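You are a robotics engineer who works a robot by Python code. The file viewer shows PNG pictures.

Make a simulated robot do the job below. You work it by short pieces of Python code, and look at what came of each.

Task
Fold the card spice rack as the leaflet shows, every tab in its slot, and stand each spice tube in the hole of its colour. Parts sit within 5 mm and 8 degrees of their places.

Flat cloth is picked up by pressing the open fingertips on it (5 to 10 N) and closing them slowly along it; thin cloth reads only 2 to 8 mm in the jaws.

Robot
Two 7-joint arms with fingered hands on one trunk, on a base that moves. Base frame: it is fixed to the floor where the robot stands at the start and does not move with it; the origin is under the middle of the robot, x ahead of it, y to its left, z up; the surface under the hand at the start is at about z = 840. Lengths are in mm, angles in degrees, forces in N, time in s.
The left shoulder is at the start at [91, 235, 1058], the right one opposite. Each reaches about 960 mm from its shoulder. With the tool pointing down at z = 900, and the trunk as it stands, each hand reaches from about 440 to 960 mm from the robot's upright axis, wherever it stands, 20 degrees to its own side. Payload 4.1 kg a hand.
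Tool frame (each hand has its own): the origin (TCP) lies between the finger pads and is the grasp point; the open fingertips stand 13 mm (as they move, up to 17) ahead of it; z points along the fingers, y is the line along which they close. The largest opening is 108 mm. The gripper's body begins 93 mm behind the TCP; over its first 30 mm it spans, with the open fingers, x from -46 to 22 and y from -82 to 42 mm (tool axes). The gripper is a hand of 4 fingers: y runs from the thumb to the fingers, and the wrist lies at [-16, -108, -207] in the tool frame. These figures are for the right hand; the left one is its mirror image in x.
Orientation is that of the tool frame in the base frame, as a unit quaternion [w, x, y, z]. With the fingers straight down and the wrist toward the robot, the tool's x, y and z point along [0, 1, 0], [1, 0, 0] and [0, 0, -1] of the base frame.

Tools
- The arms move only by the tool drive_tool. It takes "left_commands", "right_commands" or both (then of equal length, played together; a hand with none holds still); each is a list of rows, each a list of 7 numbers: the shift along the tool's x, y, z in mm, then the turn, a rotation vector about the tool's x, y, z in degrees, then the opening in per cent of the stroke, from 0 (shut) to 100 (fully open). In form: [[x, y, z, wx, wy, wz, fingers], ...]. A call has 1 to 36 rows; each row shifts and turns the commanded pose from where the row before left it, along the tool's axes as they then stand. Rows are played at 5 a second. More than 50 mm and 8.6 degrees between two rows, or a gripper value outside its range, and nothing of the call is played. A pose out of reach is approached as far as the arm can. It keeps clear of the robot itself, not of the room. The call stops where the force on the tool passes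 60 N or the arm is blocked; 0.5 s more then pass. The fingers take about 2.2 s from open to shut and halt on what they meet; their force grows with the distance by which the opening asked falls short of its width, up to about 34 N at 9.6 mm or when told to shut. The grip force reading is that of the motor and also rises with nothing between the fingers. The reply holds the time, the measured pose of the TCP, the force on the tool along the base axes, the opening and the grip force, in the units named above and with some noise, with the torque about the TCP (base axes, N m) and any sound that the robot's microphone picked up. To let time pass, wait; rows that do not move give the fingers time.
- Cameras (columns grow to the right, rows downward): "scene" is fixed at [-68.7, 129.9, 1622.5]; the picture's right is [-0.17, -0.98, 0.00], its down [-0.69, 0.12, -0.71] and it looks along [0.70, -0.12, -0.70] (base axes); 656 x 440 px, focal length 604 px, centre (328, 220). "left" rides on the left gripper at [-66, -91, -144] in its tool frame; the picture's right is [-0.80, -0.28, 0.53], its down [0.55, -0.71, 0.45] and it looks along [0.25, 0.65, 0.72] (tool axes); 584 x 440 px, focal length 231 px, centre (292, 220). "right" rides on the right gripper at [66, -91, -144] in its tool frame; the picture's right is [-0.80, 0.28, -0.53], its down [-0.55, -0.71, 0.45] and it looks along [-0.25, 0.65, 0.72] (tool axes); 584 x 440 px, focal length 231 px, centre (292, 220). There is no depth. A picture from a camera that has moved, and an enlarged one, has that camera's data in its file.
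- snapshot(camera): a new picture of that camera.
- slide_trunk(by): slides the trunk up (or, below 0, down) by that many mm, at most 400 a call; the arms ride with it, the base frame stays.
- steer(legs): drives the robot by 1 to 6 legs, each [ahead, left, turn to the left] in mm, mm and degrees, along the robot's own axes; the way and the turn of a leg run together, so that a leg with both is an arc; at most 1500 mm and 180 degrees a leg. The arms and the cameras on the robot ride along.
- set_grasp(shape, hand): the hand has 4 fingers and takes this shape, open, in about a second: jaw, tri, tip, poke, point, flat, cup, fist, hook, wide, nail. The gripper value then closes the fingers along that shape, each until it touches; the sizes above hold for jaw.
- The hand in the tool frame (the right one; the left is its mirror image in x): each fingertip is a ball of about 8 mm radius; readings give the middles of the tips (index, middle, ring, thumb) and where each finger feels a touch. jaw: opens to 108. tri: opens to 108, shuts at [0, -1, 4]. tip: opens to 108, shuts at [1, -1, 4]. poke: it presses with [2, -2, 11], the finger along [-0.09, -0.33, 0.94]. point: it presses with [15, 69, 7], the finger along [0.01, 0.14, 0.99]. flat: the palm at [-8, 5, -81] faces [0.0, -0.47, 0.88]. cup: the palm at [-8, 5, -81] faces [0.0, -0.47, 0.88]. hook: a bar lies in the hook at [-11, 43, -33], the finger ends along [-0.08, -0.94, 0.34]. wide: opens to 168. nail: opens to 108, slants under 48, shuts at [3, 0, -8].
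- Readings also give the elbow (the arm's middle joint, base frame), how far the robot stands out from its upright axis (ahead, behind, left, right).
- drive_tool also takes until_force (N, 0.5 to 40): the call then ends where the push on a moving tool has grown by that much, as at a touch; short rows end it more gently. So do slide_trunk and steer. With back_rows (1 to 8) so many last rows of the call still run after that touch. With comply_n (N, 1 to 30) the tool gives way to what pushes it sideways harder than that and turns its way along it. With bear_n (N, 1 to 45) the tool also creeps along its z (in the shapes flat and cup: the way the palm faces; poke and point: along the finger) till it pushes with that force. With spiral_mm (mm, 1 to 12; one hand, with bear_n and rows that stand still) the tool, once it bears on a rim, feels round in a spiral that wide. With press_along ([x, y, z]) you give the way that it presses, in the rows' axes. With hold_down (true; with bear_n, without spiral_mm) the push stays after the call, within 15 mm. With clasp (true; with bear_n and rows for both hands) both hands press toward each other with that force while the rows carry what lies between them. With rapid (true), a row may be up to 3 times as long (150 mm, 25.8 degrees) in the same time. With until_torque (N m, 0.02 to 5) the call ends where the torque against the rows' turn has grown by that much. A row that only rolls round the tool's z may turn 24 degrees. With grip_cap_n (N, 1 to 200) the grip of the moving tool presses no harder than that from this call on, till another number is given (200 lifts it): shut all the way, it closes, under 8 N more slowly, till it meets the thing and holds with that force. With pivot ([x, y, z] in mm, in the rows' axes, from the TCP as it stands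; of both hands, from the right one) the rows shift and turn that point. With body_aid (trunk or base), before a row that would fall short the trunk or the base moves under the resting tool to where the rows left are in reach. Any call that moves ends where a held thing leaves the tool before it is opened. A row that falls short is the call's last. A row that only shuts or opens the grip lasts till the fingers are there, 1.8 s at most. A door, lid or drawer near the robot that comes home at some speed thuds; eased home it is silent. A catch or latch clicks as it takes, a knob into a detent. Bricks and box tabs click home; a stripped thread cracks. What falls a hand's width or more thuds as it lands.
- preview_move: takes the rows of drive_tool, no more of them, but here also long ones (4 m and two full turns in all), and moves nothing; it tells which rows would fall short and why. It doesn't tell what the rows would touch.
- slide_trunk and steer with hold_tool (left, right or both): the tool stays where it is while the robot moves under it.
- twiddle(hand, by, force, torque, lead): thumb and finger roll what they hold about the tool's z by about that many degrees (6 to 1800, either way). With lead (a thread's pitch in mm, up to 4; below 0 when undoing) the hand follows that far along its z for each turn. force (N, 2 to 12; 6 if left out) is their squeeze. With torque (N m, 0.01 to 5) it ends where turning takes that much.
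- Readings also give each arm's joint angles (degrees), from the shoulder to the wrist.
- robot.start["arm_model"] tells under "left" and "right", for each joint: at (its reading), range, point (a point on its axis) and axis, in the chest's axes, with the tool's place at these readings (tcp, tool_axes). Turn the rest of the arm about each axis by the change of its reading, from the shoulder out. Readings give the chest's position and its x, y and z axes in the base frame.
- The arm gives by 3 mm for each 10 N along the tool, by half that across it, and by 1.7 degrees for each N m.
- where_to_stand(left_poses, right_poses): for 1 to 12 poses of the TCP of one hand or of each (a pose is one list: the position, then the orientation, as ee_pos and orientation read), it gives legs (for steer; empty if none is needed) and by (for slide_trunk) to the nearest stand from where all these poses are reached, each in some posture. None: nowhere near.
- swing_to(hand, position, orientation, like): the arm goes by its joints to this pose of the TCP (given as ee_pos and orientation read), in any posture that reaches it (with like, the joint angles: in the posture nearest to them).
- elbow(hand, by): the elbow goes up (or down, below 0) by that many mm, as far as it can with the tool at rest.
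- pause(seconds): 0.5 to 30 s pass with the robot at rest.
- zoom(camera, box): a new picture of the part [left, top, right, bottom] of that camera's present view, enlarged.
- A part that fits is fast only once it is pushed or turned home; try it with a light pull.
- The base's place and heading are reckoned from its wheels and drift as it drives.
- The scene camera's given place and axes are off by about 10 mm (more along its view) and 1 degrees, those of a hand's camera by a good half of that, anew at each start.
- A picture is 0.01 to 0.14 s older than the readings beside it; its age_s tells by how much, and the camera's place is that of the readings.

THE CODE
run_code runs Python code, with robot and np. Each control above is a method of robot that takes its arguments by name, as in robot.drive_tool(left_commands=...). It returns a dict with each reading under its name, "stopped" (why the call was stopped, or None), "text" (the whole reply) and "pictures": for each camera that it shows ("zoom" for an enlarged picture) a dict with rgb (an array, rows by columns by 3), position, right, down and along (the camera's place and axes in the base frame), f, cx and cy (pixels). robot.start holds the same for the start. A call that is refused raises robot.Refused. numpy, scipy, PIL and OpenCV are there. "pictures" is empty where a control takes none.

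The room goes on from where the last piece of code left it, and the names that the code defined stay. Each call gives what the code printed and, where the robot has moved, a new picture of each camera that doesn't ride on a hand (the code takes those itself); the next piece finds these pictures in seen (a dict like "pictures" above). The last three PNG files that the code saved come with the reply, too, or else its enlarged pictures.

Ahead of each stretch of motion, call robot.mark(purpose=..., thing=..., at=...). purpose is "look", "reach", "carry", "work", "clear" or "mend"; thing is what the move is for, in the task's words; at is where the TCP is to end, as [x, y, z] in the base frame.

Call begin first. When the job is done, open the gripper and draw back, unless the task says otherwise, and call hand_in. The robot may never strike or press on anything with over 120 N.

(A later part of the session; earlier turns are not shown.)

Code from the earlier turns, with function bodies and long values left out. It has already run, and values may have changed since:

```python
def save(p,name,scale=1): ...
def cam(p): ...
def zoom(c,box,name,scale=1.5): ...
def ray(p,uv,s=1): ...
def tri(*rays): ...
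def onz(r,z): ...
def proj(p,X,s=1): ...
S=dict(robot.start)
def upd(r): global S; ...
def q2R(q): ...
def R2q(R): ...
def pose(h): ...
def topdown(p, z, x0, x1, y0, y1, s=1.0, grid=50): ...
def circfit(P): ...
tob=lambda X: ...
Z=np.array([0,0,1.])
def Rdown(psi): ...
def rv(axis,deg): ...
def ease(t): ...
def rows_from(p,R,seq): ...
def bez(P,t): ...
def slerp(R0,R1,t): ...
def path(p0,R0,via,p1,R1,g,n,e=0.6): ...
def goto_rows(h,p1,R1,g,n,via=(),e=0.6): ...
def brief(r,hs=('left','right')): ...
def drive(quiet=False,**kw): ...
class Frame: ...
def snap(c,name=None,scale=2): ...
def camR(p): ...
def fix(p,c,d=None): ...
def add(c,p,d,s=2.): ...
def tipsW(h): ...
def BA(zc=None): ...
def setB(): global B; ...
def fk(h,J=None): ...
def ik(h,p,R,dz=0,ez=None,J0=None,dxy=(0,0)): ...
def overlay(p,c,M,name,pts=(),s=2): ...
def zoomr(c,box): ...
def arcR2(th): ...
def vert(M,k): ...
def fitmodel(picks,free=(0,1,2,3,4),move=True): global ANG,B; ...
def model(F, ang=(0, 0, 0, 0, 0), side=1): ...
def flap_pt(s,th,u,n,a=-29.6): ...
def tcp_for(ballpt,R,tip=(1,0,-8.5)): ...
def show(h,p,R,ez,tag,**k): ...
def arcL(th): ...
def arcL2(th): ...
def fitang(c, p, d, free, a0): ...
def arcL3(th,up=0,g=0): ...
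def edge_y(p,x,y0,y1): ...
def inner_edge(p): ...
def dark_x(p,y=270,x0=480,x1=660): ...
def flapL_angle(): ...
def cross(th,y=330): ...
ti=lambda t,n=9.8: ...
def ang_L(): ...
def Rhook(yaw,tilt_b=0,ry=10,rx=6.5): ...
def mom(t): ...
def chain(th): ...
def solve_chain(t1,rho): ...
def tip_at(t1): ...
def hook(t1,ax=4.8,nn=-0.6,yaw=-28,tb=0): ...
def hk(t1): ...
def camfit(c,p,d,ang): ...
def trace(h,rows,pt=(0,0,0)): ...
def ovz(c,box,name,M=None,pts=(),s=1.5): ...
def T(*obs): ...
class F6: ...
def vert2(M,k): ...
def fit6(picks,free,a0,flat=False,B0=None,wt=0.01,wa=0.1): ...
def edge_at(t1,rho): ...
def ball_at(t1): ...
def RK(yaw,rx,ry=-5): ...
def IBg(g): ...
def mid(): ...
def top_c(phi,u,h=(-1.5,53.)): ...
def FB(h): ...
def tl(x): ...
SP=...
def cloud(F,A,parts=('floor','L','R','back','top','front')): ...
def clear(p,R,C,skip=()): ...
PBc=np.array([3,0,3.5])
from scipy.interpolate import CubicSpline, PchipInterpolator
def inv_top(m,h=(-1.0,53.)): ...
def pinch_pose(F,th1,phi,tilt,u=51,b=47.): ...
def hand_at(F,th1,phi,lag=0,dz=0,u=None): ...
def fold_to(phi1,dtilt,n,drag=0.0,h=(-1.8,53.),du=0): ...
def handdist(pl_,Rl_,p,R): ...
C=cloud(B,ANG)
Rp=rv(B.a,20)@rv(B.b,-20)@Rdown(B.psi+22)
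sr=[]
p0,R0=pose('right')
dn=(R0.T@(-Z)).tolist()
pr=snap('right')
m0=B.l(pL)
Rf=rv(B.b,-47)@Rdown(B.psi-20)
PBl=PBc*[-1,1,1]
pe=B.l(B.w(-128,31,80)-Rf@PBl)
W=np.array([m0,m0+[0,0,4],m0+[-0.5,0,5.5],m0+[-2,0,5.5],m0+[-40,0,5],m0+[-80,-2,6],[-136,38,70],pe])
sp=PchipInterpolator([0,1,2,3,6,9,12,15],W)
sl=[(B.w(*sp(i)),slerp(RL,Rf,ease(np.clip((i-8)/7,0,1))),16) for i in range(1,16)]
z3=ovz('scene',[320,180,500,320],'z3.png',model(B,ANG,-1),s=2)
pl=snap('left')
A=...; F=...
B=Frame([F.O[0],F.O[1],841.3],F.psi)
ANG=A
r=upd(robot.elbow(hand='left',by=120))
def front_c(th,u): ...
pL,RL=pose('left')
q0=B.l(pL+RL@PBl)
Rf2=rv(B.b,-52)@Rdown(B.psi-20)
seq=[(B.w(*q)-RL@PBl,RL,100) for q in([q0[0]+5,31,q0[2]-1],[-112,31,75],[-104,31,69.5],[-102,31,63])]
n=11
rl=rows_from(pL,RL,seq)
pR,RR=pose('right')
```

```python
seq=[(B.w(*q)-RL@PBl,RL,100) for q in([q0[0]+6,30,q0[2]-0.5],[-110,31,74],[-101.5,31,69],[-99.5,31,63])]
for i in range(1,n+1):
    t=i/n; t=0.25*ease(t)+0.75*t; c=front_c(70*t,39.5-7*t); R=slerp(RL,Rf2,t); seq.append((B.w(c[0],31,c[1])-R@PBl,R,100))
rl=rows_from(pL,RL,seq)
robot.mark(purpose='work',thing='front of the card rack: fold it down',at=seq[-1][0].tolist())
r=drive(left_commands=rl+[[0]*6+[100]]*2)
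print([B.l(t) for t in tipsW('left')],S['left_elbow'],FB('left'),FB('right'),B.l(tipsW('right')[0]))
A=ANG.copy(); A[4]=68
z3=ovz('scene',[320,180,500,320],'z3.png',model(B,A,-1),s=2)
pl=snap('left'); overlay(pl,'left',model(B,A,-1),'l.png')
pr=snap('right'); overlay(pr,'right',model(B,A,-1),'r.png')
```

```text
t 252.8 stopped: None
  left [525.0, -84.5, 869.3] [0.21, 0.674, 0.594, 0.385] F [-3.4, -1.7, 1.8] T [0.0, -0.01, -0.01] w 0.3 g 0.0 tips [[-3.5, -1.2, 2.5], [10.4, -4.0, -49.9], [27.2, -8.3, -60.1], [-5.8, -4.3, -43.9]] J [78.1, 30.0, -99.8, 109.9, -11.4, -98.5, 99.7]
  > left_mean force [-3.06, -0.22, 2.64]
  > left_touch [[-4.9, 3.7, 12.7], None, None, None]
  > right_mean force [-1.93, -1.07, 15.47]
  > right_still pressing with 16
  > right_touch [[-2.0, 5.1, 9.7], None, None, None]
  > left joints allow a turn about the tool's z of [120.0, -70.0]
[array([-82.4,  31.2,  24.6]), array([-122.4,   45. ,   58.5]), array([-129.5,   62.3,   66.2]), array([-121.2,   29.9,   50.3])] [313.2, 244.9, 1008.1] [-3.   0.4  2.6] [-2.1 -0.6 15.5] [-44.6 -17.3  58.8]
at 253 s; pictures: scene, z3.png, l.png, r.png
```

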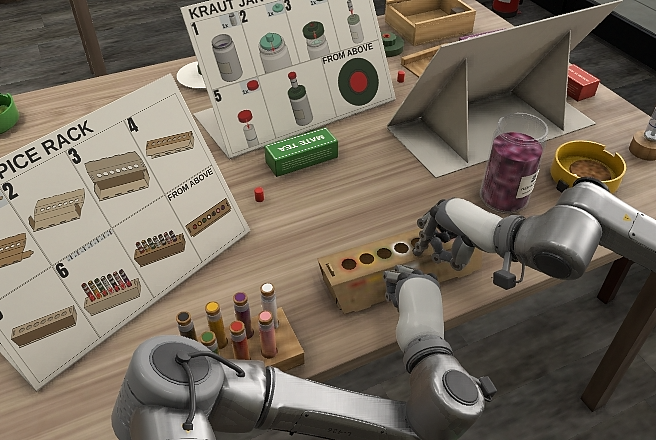

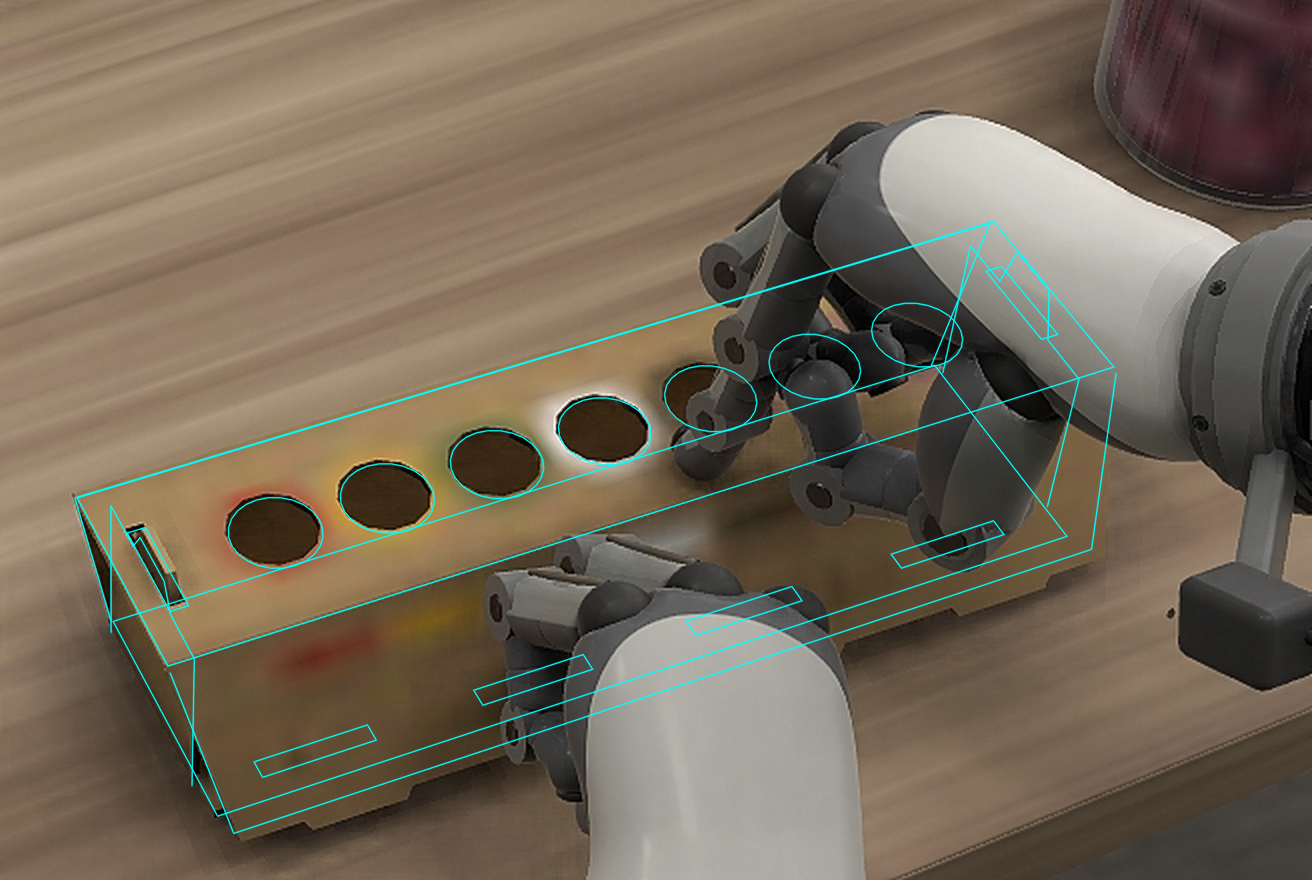

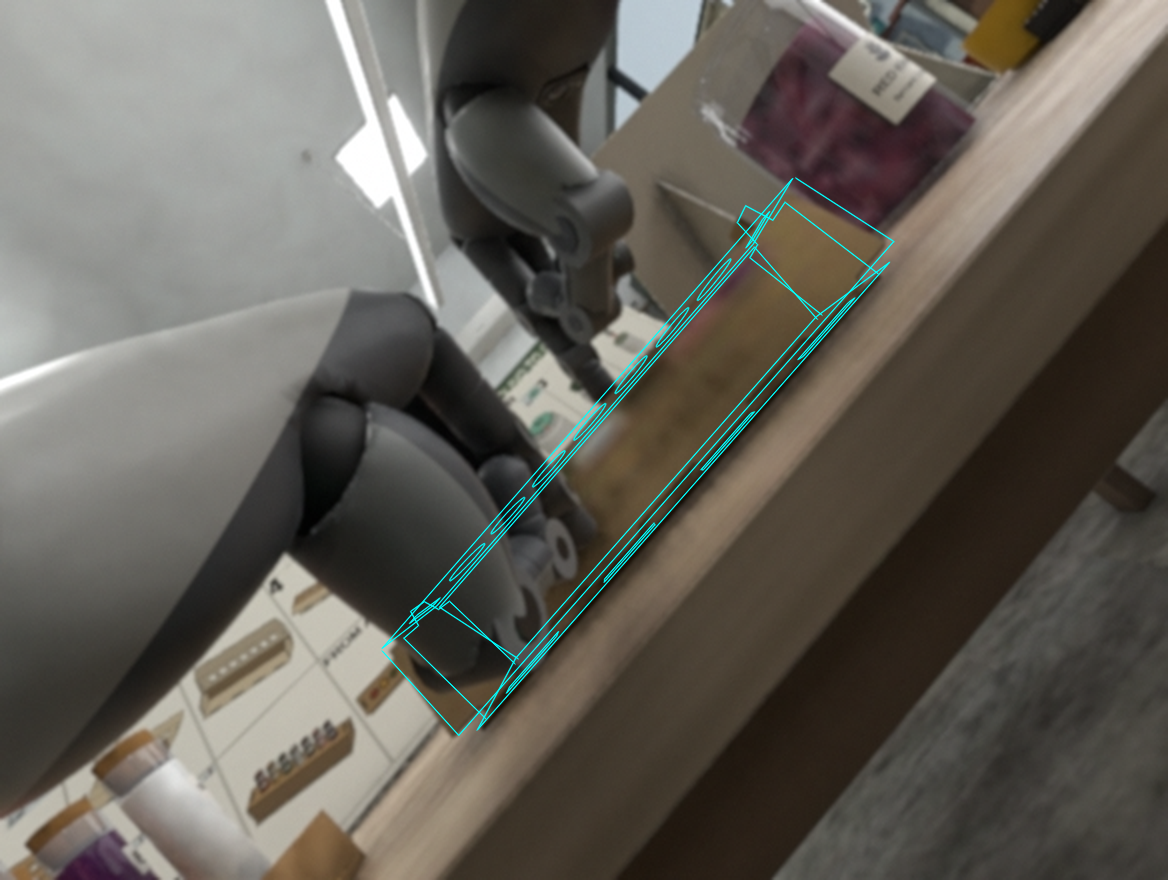

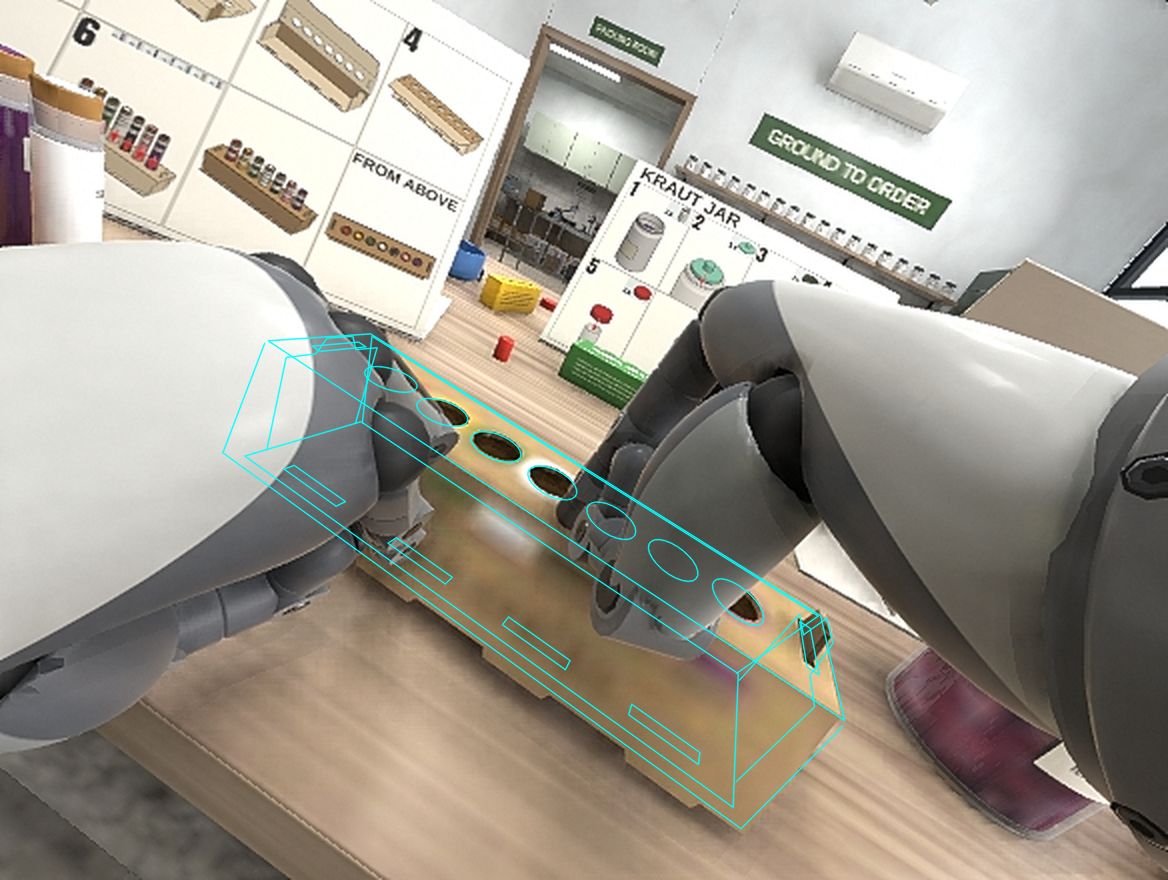

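```python
pL,RL=pose('left'); q0=B.l(pL+RL@PBl); print(q0)
d=front_c(90,31)-front_c(65,32.5); print(d)
seq=[(pL+B.a*(d[0]+3)*t+Z*(-3.5*(1-(1-t)**2)),RL,100) for t in np.linspace(0,1,9)[1:]]
robot.mark(purpose='work',thing='front of the card rack: press its tabs into the floor slots',at=seq[-1][0].tolist())
r=drive(left_commands=rows_from(pL,RL,seq)+[[0]*6+[100]]*2,until_force=7)
print([B.l(t) for t in tipsW('left')],S['left_elbow'],FB('left'),FB('right'),B.l(tipsW('right')[0]))
A=ANG.copy(); A[4]=85
z3=ovz('scene',[320,180,500,320],'z3.png',model(B,A,-1),s=2)
z1=ovz('right',[290,330,430,435],'z1.png',None,s=2)
z2=ovz('left',[370,80,470,190],'z2.png',None,s=2)
```

```text
[-80.8  31.3  25. ]
[12.9 -5.5]
t 255.4 stopped: None
  left [539.3, -80.6, 865.4] [0.209, 0.675, 0.594, 0.383] F [-5.9, 0.1, 0.0] T [0.0, 0.02, -0.04] w 0.3 g 0.1 tips [[-3.0, -0.3, 3.3], [10.4, -4.0, -49.9], [27.2, -8.3, -60.1], [-5.8, -4.3, -43.9]] J [79.0, 30.7, -100.3, 108.2, -10.6, -96.0, 100.6]
  > left_mean force [-6.25, -1.08, 0.84]
  > left_touch [[-4.4, 2.6, 11.4], None, None, None]
  > right_mean force [2.1, -0.43, 15.02]
  > right_still pressing with 16
  > right_touch [[-2.4, 6.4, 9.9], None, None, None]
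  > left joints allow a turn about the tool's z of [120.0, -70.0]
[array([-66.3,  32.1,  21. ]), array([-107.5,   45.8,   54.8]), array([-114.5,   63. ,   62.5]), array([-106.3,   30.7,   46.5])] [313.9, 248.9, 1013.8] [-6.3  0.3  0.8] [ 2.  -0.9 15. ] [-40.1 -16.1  58.3]
at 255 s; pictures: scene, z3.png, z1.png, z2.png
```

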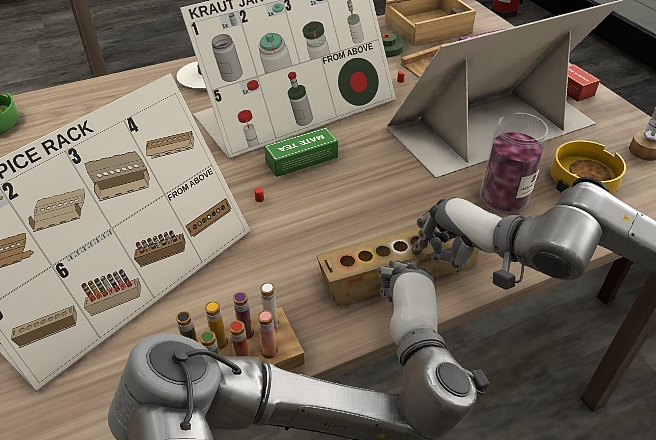

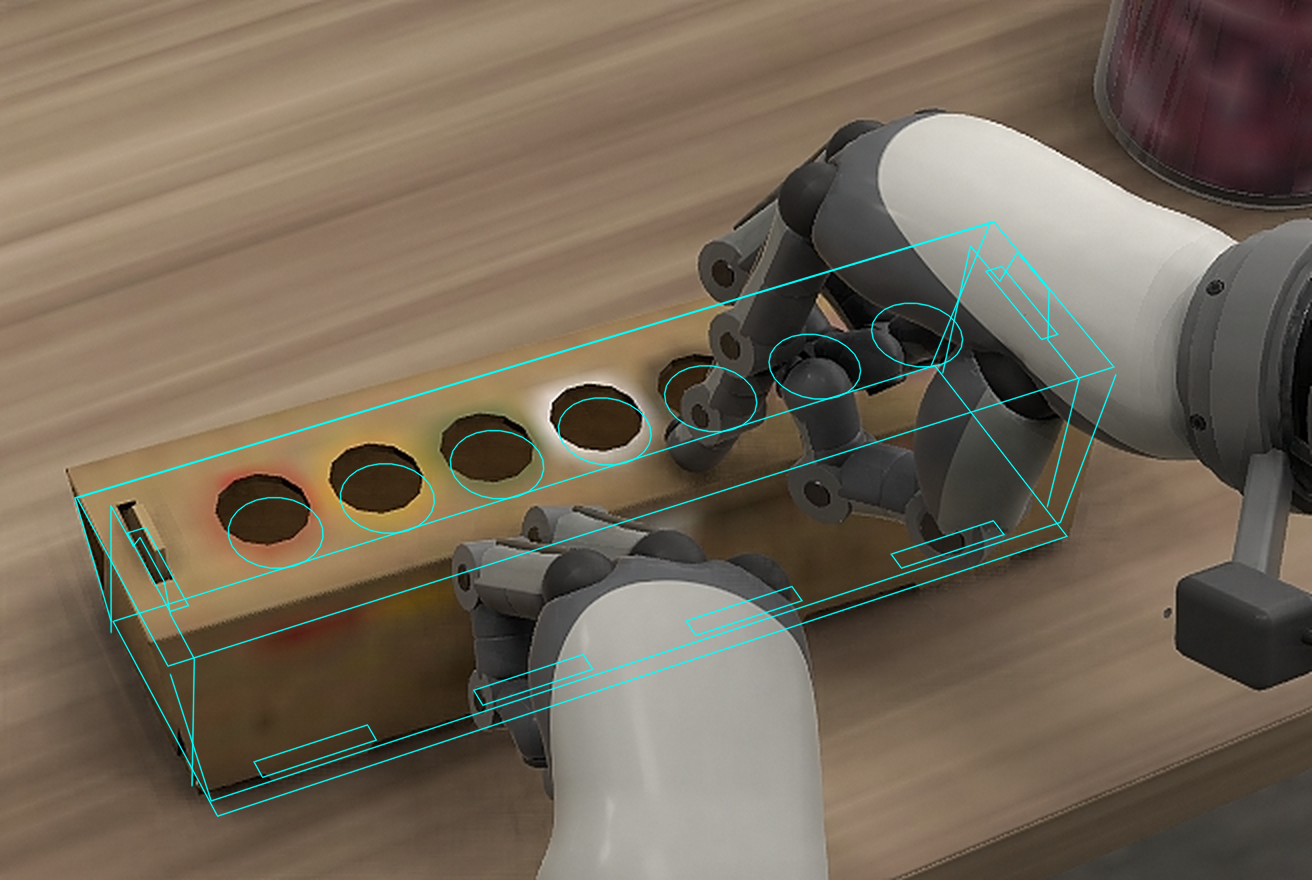

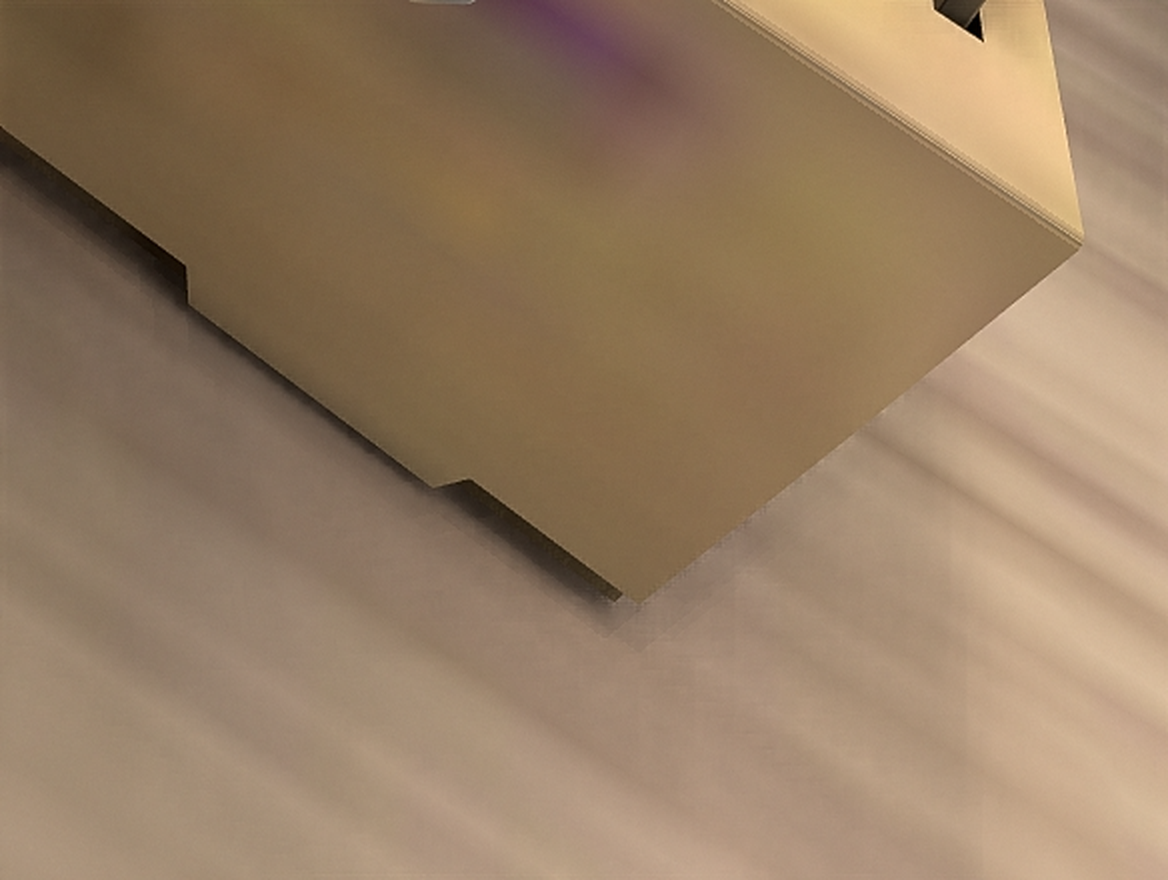

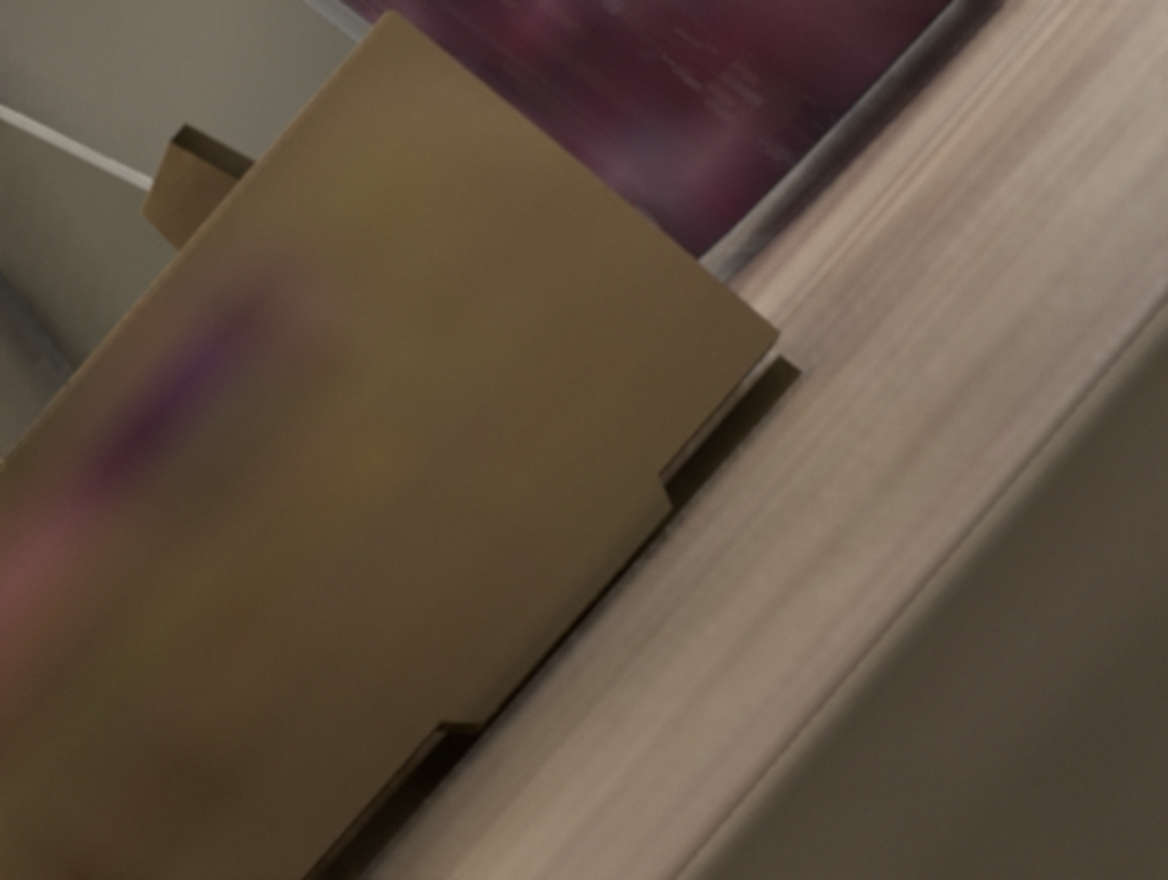

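```python
F,A=fit6([('scene',z3,{'oH0':(263,509),'oH1':(376,478),'oH2':(486,447),'oH3':(595,417),'oBTl':(67,468),'oFEl':(211,793)})],(4,),[90,90,89.8,90.1,78],flat=True,wa=0.02)
B=Frame([F.O[0],F.O[1],841.3],F.psi); ANG=A
pL,RL=pose('left'); pR,RR=pose('right'); q0=B.l(pL); print(q0,B.l(tipsW('right')[0]))
Rc=Rdown(B.psi-4)
JAW={'i':([8,60,4],8),'m':([-10,60,4],8),'r':([-28,58,0],8),'t':([-7,-61,2],8),'ip':([8,52,-40],10),'tm':([0,-50,-50],13)}
def handdist2(pl_,Rl_,p,R):
    SL={**{k:v for k,v in SP.items() if k in('ik','mk','rk','back','back2','wr','cam')},**JAW}
    return min((round(float(np.linalg.norm(pl_+Rl_@(np.array(c,float)*[-1,1,1])-(p+R@np.array(c2,float)))-r1-r2)),k1,k2) for k1,(c,r1) in SL.items() for k2,(c2,r2) in SP.items())
for bb in(55,65,75): print(bb,[handdist2(B.w(-43,bb,z_),Rc,pR+Z*dz,RR) for z_,dz in((100,0),(70,0),(42,0),(42,10))])
W=np.array([q0,q0+[-9,0,2],q0+[-24,2,12],[-104,44,62],[-80,62,100],[-43,68,104]]); sp=PchipInterpolator([0,1.5,3.5,7,11,15],W)
sl=[(B.w(*sp(i)),slerp(RL,Rc,ease(np.clip((i-3)/12,0,1))),100) for i in range(1,16)]
C=cloud(B,[90,90,90,90,58])
def clearL(p,R,C,skip=()):
    o={k:np.linalg.norm(C-(p+R@(np.array(c,float)*[-1,1,1])),axis=1).min()-r-1.5 for k,(c,r) in SP.items() if k not in skip}; k=min(o,key=o.get); return k,round(o[k])
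print([(round(handdist(p,R,pR,RR)[0]),clearL(p,R,C)) for p,R,g in sl])
rl=rows_from(pL,RL,sl); print(robot.preview_move(left_commands=rl)['text'])
```

```text
O [619.3 -99.9 841.3] psi,pitch,roll [10.8  0.   0. ] ang [90.  90.  89.8 90.1 74.4] res [ 0.3 -0.2  0.1 -0.3  0.3 -0.3  0.3 -0.4 -0.2  0.4 -0.9  0.6]
[-75.   34.   24.1] [-45.5 -16.   58.3]
55 [(63, 'i', 'mp'), (47, 'cam', 'back2'), (33, 'cam', 'back'), (29, 'cam', 'back')]
65 [(72, 'back', 'ik'), (52, 'cam', 'cam'), (39, 'cam', 'cam'), (36, 'cam', 'back')]
75 [(75, 'cam', 'cam'), (56, 'cam', 'cam'), (44, 'cam', 'cam'), (41, 'cam', 'cam')]
[(35, ('ball', -8)), (37, ('ball', -2)), (42, ('ball', 8)), (41, ('ball', 14)), (38, ('ball', 19)), (35, ('ball', 25)), (36, ('ball', 30)), (27, ('ball', 33)), (13, ('ball', 35)), (13, ('ball', 37)), (25, ('ball', 38)), (39, ('ball', 37)), (54, ('ball', 37)), (67, ('ball', 38)), (69, ('ball', 38))]
every row is in reach
left fingertips at the last pose, as now bent (base frame): [[567.0, -43.0, 942.0], [562.0, -31.0, 995.0], [556.0, -14.0, 1005.0], [564.0, -46.0, 989.0]]
at 255 s; pictures: scene
```

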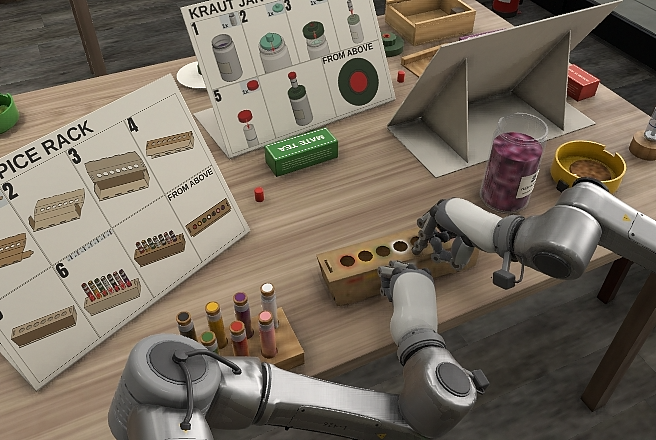

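```python
W=np.array([q0,q0+[-9,0,2],q0+[-24,5,12],[-104,62,60],[-80,78,97],[-43,66,100]]); sp=PchipInterpolator([0,1.5,3.5,7,11,15],W)
sl=[(B.w(*sp(i)),slerp(RL,Rc,ease(np.clip((i-3)/12,0,1))),100) for i in range(1,16)]
print([(round(handdist(p,R,pR,RR)[0])) for p,R,g in sl])
robot.mark(purpose='reach',thing='front and back of the card rack, to clamp them',at=B.w(-43,66,42).tolist())
r=drive(left_commands=rows_from(pL,RL,sl))
r=upd(robot.set_grasp(shape='jaw',hand='left')); brief(r)
print([B.l(t) for t in tipsW('left')],S['left_elbow'],B.l(tipsW('right')[0]))
A=ANG.copy(); A[4]=58
z3=ovz('scene',[310,180,490,320],'z3.png',model(B,A,-1),s=2)
pl=snap('left'); overlay(pl,'left',model(B,A,-1),'l.png')
pr=snap('right'); overlay(pr,'right',model(B,A,-1),'r.png')
```

```text
[35, 37, 44, 45, 46, 49, 53, 38, 25, 25, 33, 43, 55, 65, 67]
t 259.0 stopped: None
  left [566.7, -41.5, 941.1] [-0.001, 0.663, 0.748, -0.003] F [-0.1, 0.4, -0.1] T [0.04, -0.01, 0.0] w 0.3 g 0.0 tips [[-2.0, 1.4, 3.9], [10.4, -4.0, -49.9], [27.2, -8.3, -60.1], [-5.8, -4.3, -43.9]] J [83.8, 36.2, -66.2, 99.8, 54.0, -92.2, 84.1]
  > right_still pressing with 16
  > right_touch [[-2.1, 5.2, 10.4], None, None, None]
  > left joints allow a turn about the tool's z of [140.0, -100.0]
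t 259.9 stopped: None
  left [566.7, -41.4, 940.8] [0.001, 0.663, 0.749, -0.002] F [0.1, -0.2, 1.1] T [-0.01, 0.04, 0.02] w 106.5 g 0.0 tips [[-5.5, 59.2, 3.8], [10.3, 57.8, 5.6], [28.7, 55.5, 0.8], [6.4, -58.5, 2.6]] J [83.7, 36.2, -66.2, 99.9, 53.8, -92.1, 84.2]
  right [572.8, -131.0, 901.5] [0.024, 0.48, 0.841, 0.25] F [4.4, 1.1, 16.7] T [0.06, -0.17, -0.01] w 0.0 g 0.1 tips [[2.0, 4.1, 4.6], [-9.1, -3.6, -50.9], [-27.1, -8.2, -60.3], [5.4, -4.3, -43.6]] J [61.7, 52.8, -49.6, 93.2, -115.7, 36.6, -151.3]
  > right_still pressing with 16
  > right_touch [[-1.9, 4.2, 10.1], None, None, None]
[array([17.9, 57.9, 95.6]), array([17.6, 73.7, 93.8]), array([16.5, 92.3, 98.5]), array([-98.7,  77.6,  97. ])] [312.8, 265.5, 1078.7] [-47.2 -17.4  58.4]
at 260 s; pictures: scene, z3.png, l.png, r.png
```

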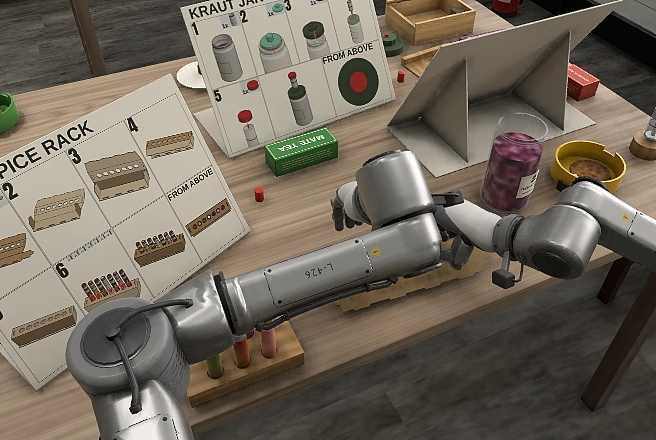

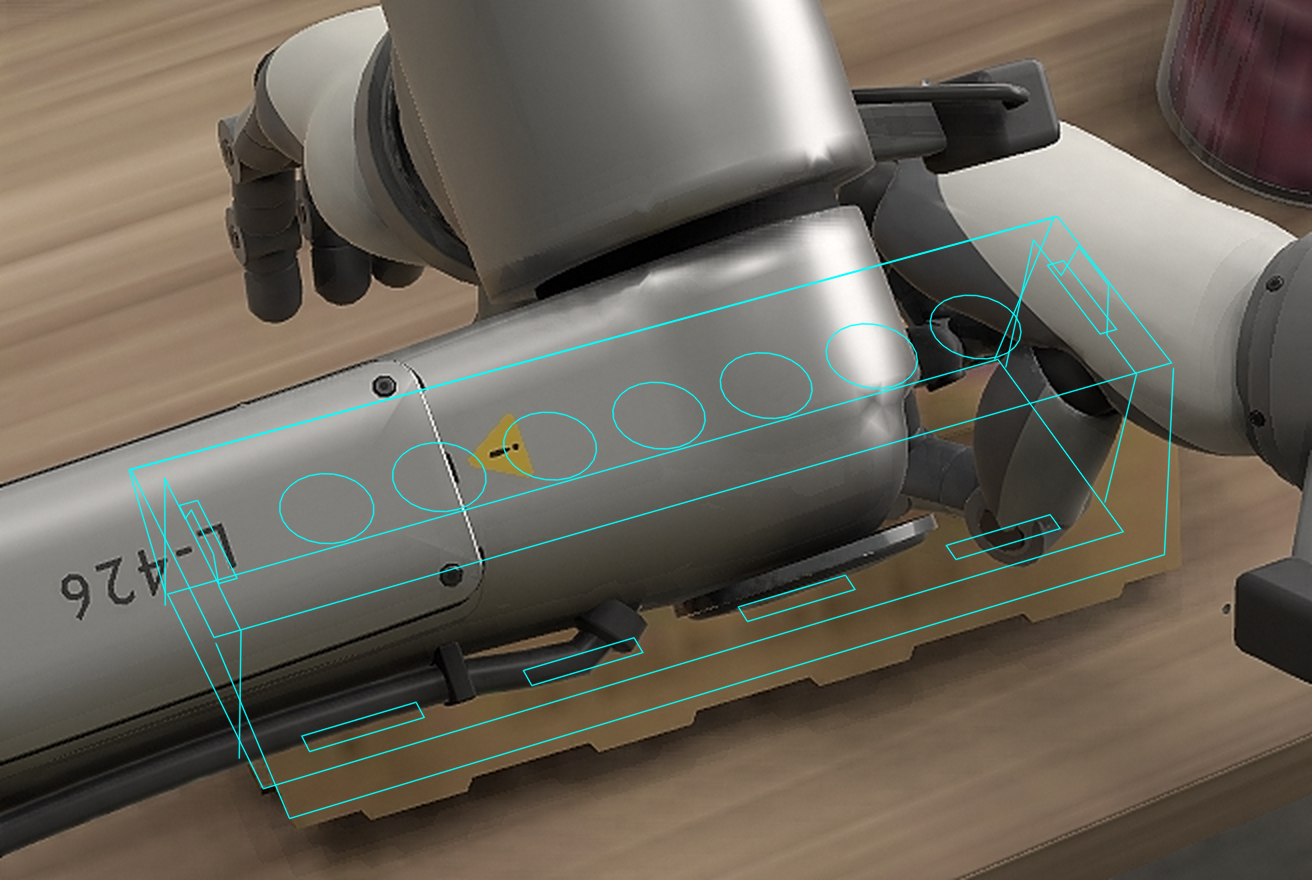

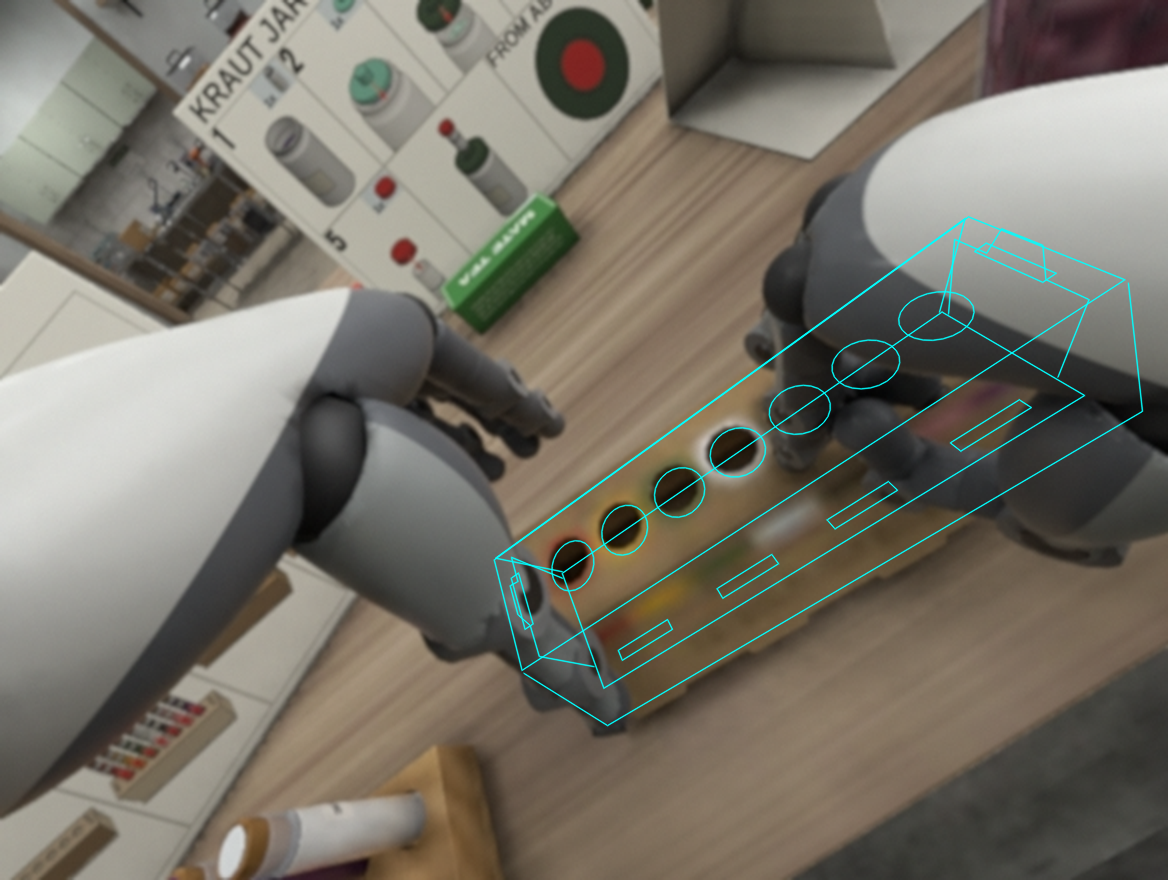

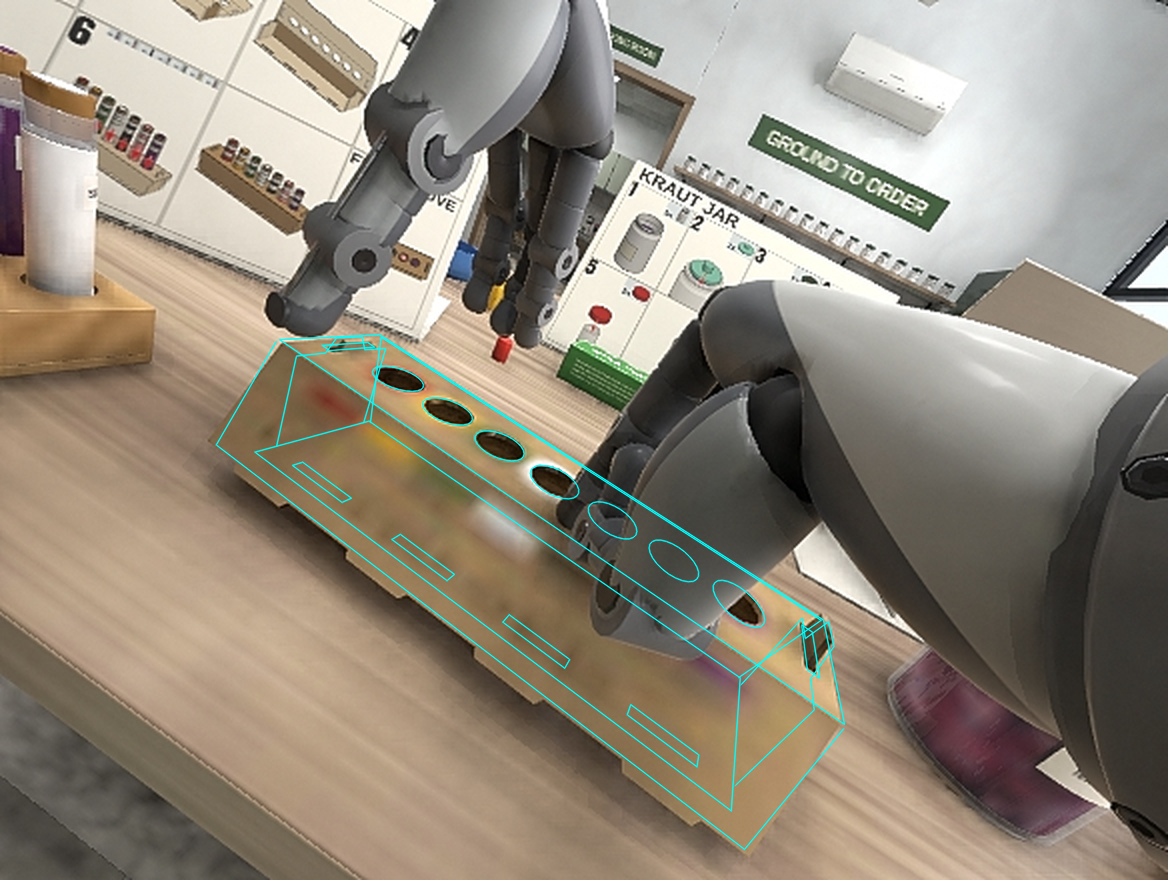

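```python
pL,RL=pose('left'); pR,RR=pose('right')
Rc=rv(B.b,-2.5)@Rdown(B.psi-4)
pc=B.w(-43.5,62,46)
sl=path(pL,RL,[],pc,Rc,100,6); sl+=[sl[-1]]*3
sr=[(pR,RR,100)]*4+[(pR+Z*z_+B.a*a_,RR,100) for z_,a_ in[(2,0.7),(5,1.8),(8.5,2.5),(11.5,3),(13,3)]]
robot.mark(purpose='reach',thing='front and back of the card rack, to clamp them',at=pc.tolist())
r=drive(left_commands=rows_from(pL,RL,sl),right_commands=rows_from(pR,RR,sr))
print([B.l(t) for t in tipsW('left')],S['left_elbow'],B.l(tipsW('right')[0]))
A=ANG.copy(); A[3]=81; A[4]=52
pl=snap('left'); overlay(pl,'left',model(B,A,-1),'l.png')
pr=snap('right'); overlay(pr,'right',model(B,A,-1),'r.png')
z1=ovz('right',[80,130,280,280],'z1.png',None,s=2)
```

```text
t 262.9 stopped: None
  left [566.3, -47.8, 887.5] [0.013, 0.664, 0.747, 0.019] F [0.5, -0.2, 0.2] T [-0.01, 0.01, -0.02] w 106.8 g 0.0 tips [[-7.8, 60.6, 4.0], [10.3, 61.7, 3.7], [28.3, 61.5, -0.2], [6.2, -61.0, 1.3]] J [79.3, 34.6, -69.7, 101.3, 45.9, -90.1, 87.4]
  right [574.7, -129.8, 906.1] [0.02, 0.482, 0.842, 0.243] F [-0.5, -0.5, 1.5] T [0.02, 0.02, -0.01] w 0.0 g 0.0 tips [[1.6, 1.3, 3.9], [-9.1, -3.6, -50.9], [-27.1, -8.2, -60.3], [5.4, -4.3, -43.6]] J [62.6, 52.7, -49.8, 92.7, -114.6, 37.7, -151.7]
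  > right_touch [[1.4, -0.6, 9.1], None, None, None]
  > left joints allow a turn about the tool's z of [150.0, -110.0]
  > right joints allow a turn about the tool's z of [50.0, -10.0]
[array([17.7, 49.1, 44.9]), array([20. , 67. , 45.4]), array([20.9, 85. , 49.4]), array([-102.6,   71.6,   42.2])] [313.0, 264.7, 1043.3] [-47.6 -17.9  62.2]
at 263 s; pictures: scene, l.png, r.png, z1.png
```

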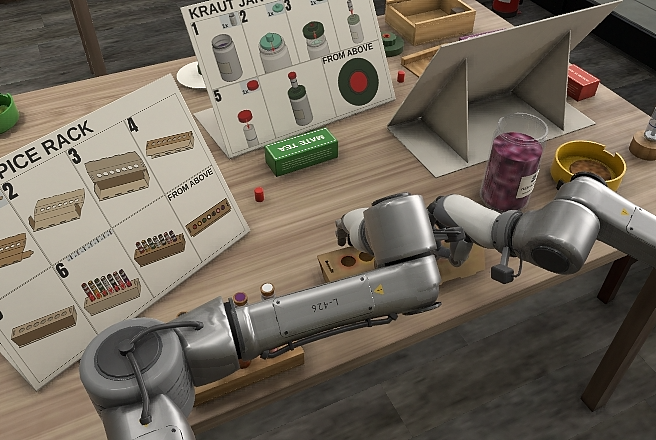

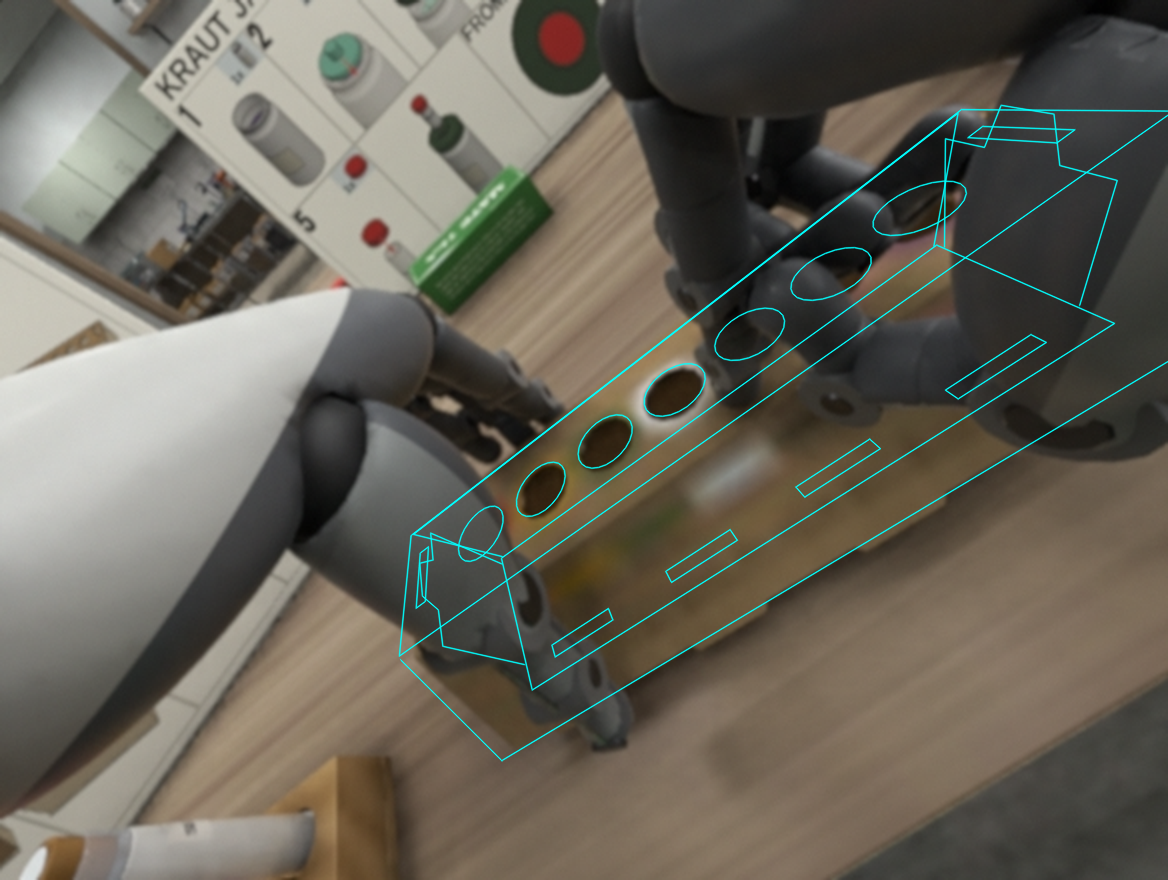

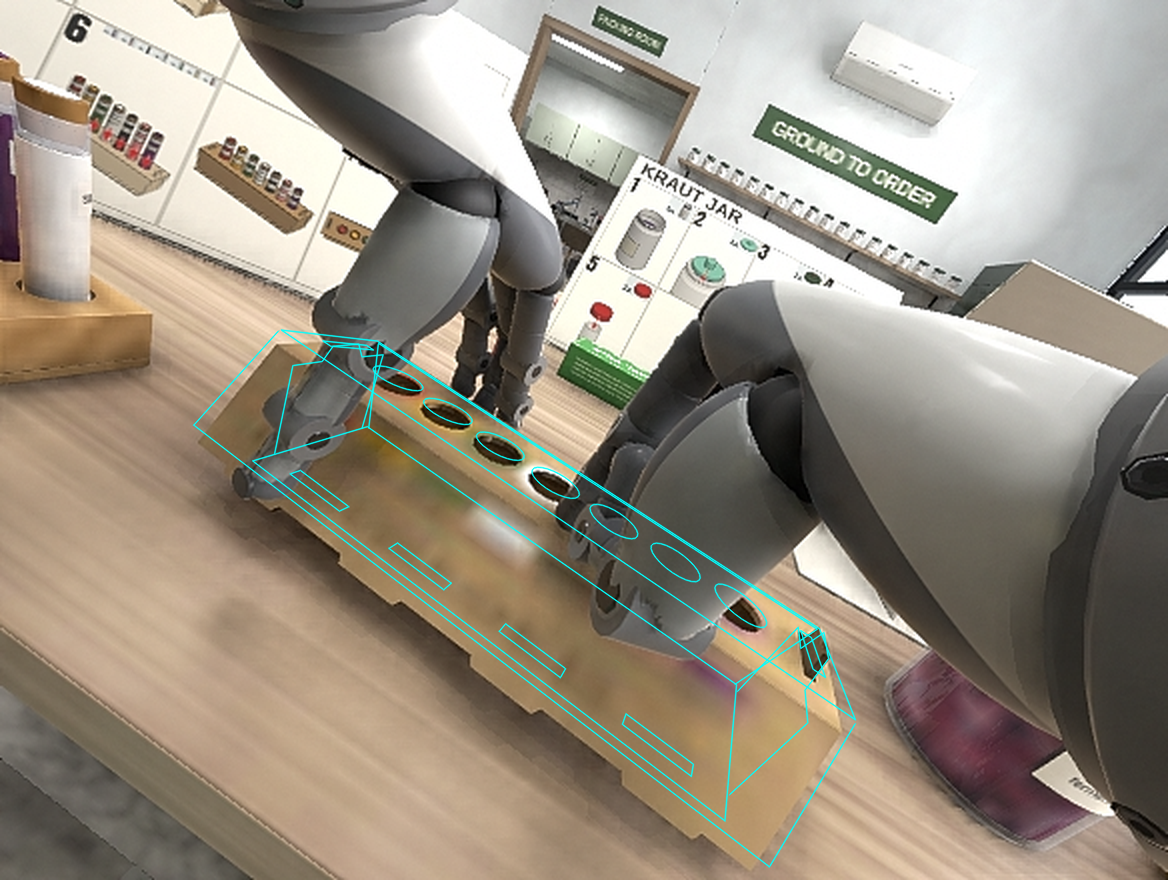

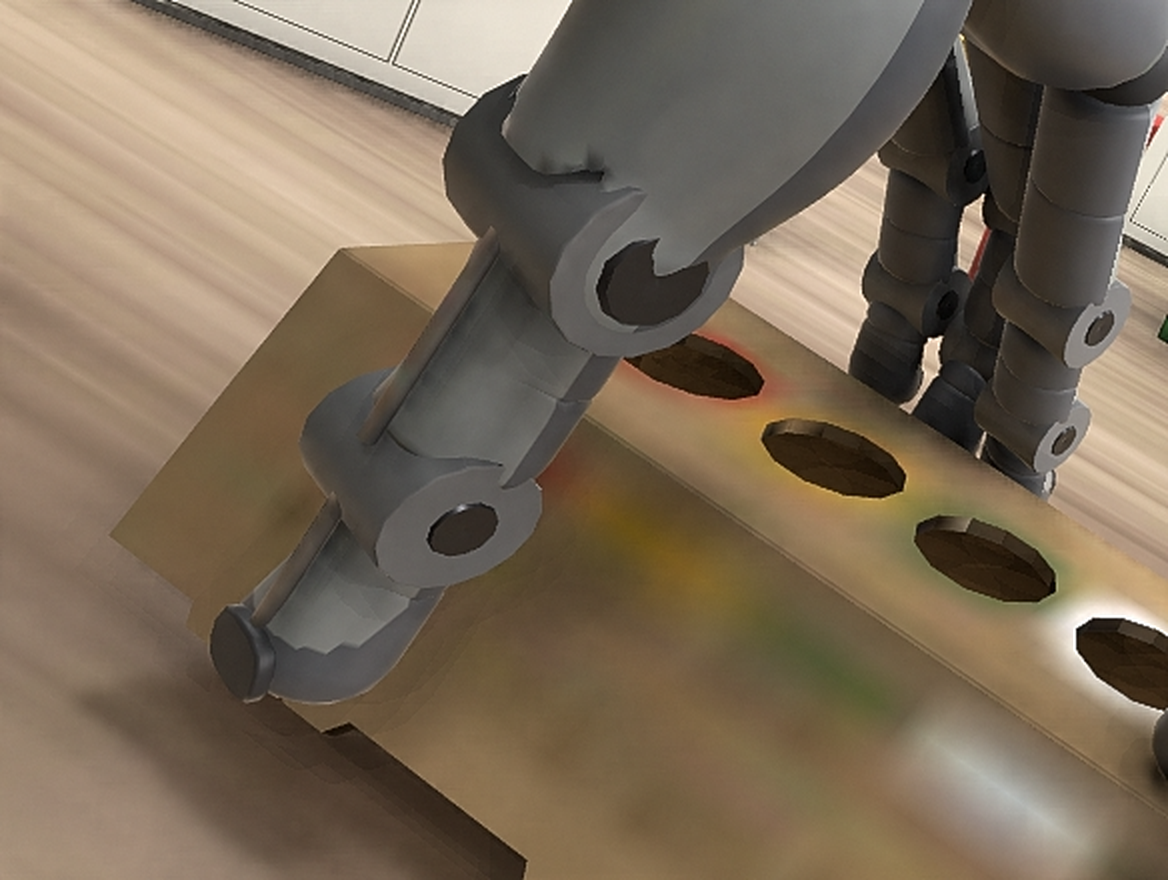

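```python
import inspect
print(ANG)
print(pose('left'), pose('right'))
print([np.round(B.l(t),1) for t in tipsW('left')])
print(PBc, PBl)
p1=snap('scene','s.png'); p2=snap('left','l.png'); p3=snap('right','r.png')
```

```text
[90.  90.  89.8 90.1 74.4]
(array([566.3, -47.8, 887.5]), array([[-0.1,  1. ,  0. ],
       [ 1. ,  0.1,  0. ],
       [ 0. ,  0. , -1. ]])) (array([ 574.7, -129.8,  906.1]), array([[-0.5,  0.8,  0.3],
       [ 0.8,  0.4,  0.4],
       [ 0.2,  0.4, -0.9]]))
[array([17.7, 49.1, 44.9]), array([20. , 67. , 45.4]), array([20.9, 85. , 49.4]), array([-102.6,   71.6,   42.2])]
[3.  0.  3.5] [-3.   0.   3.5]
at 263 s; pictures: s.png, l.png, r.png
```

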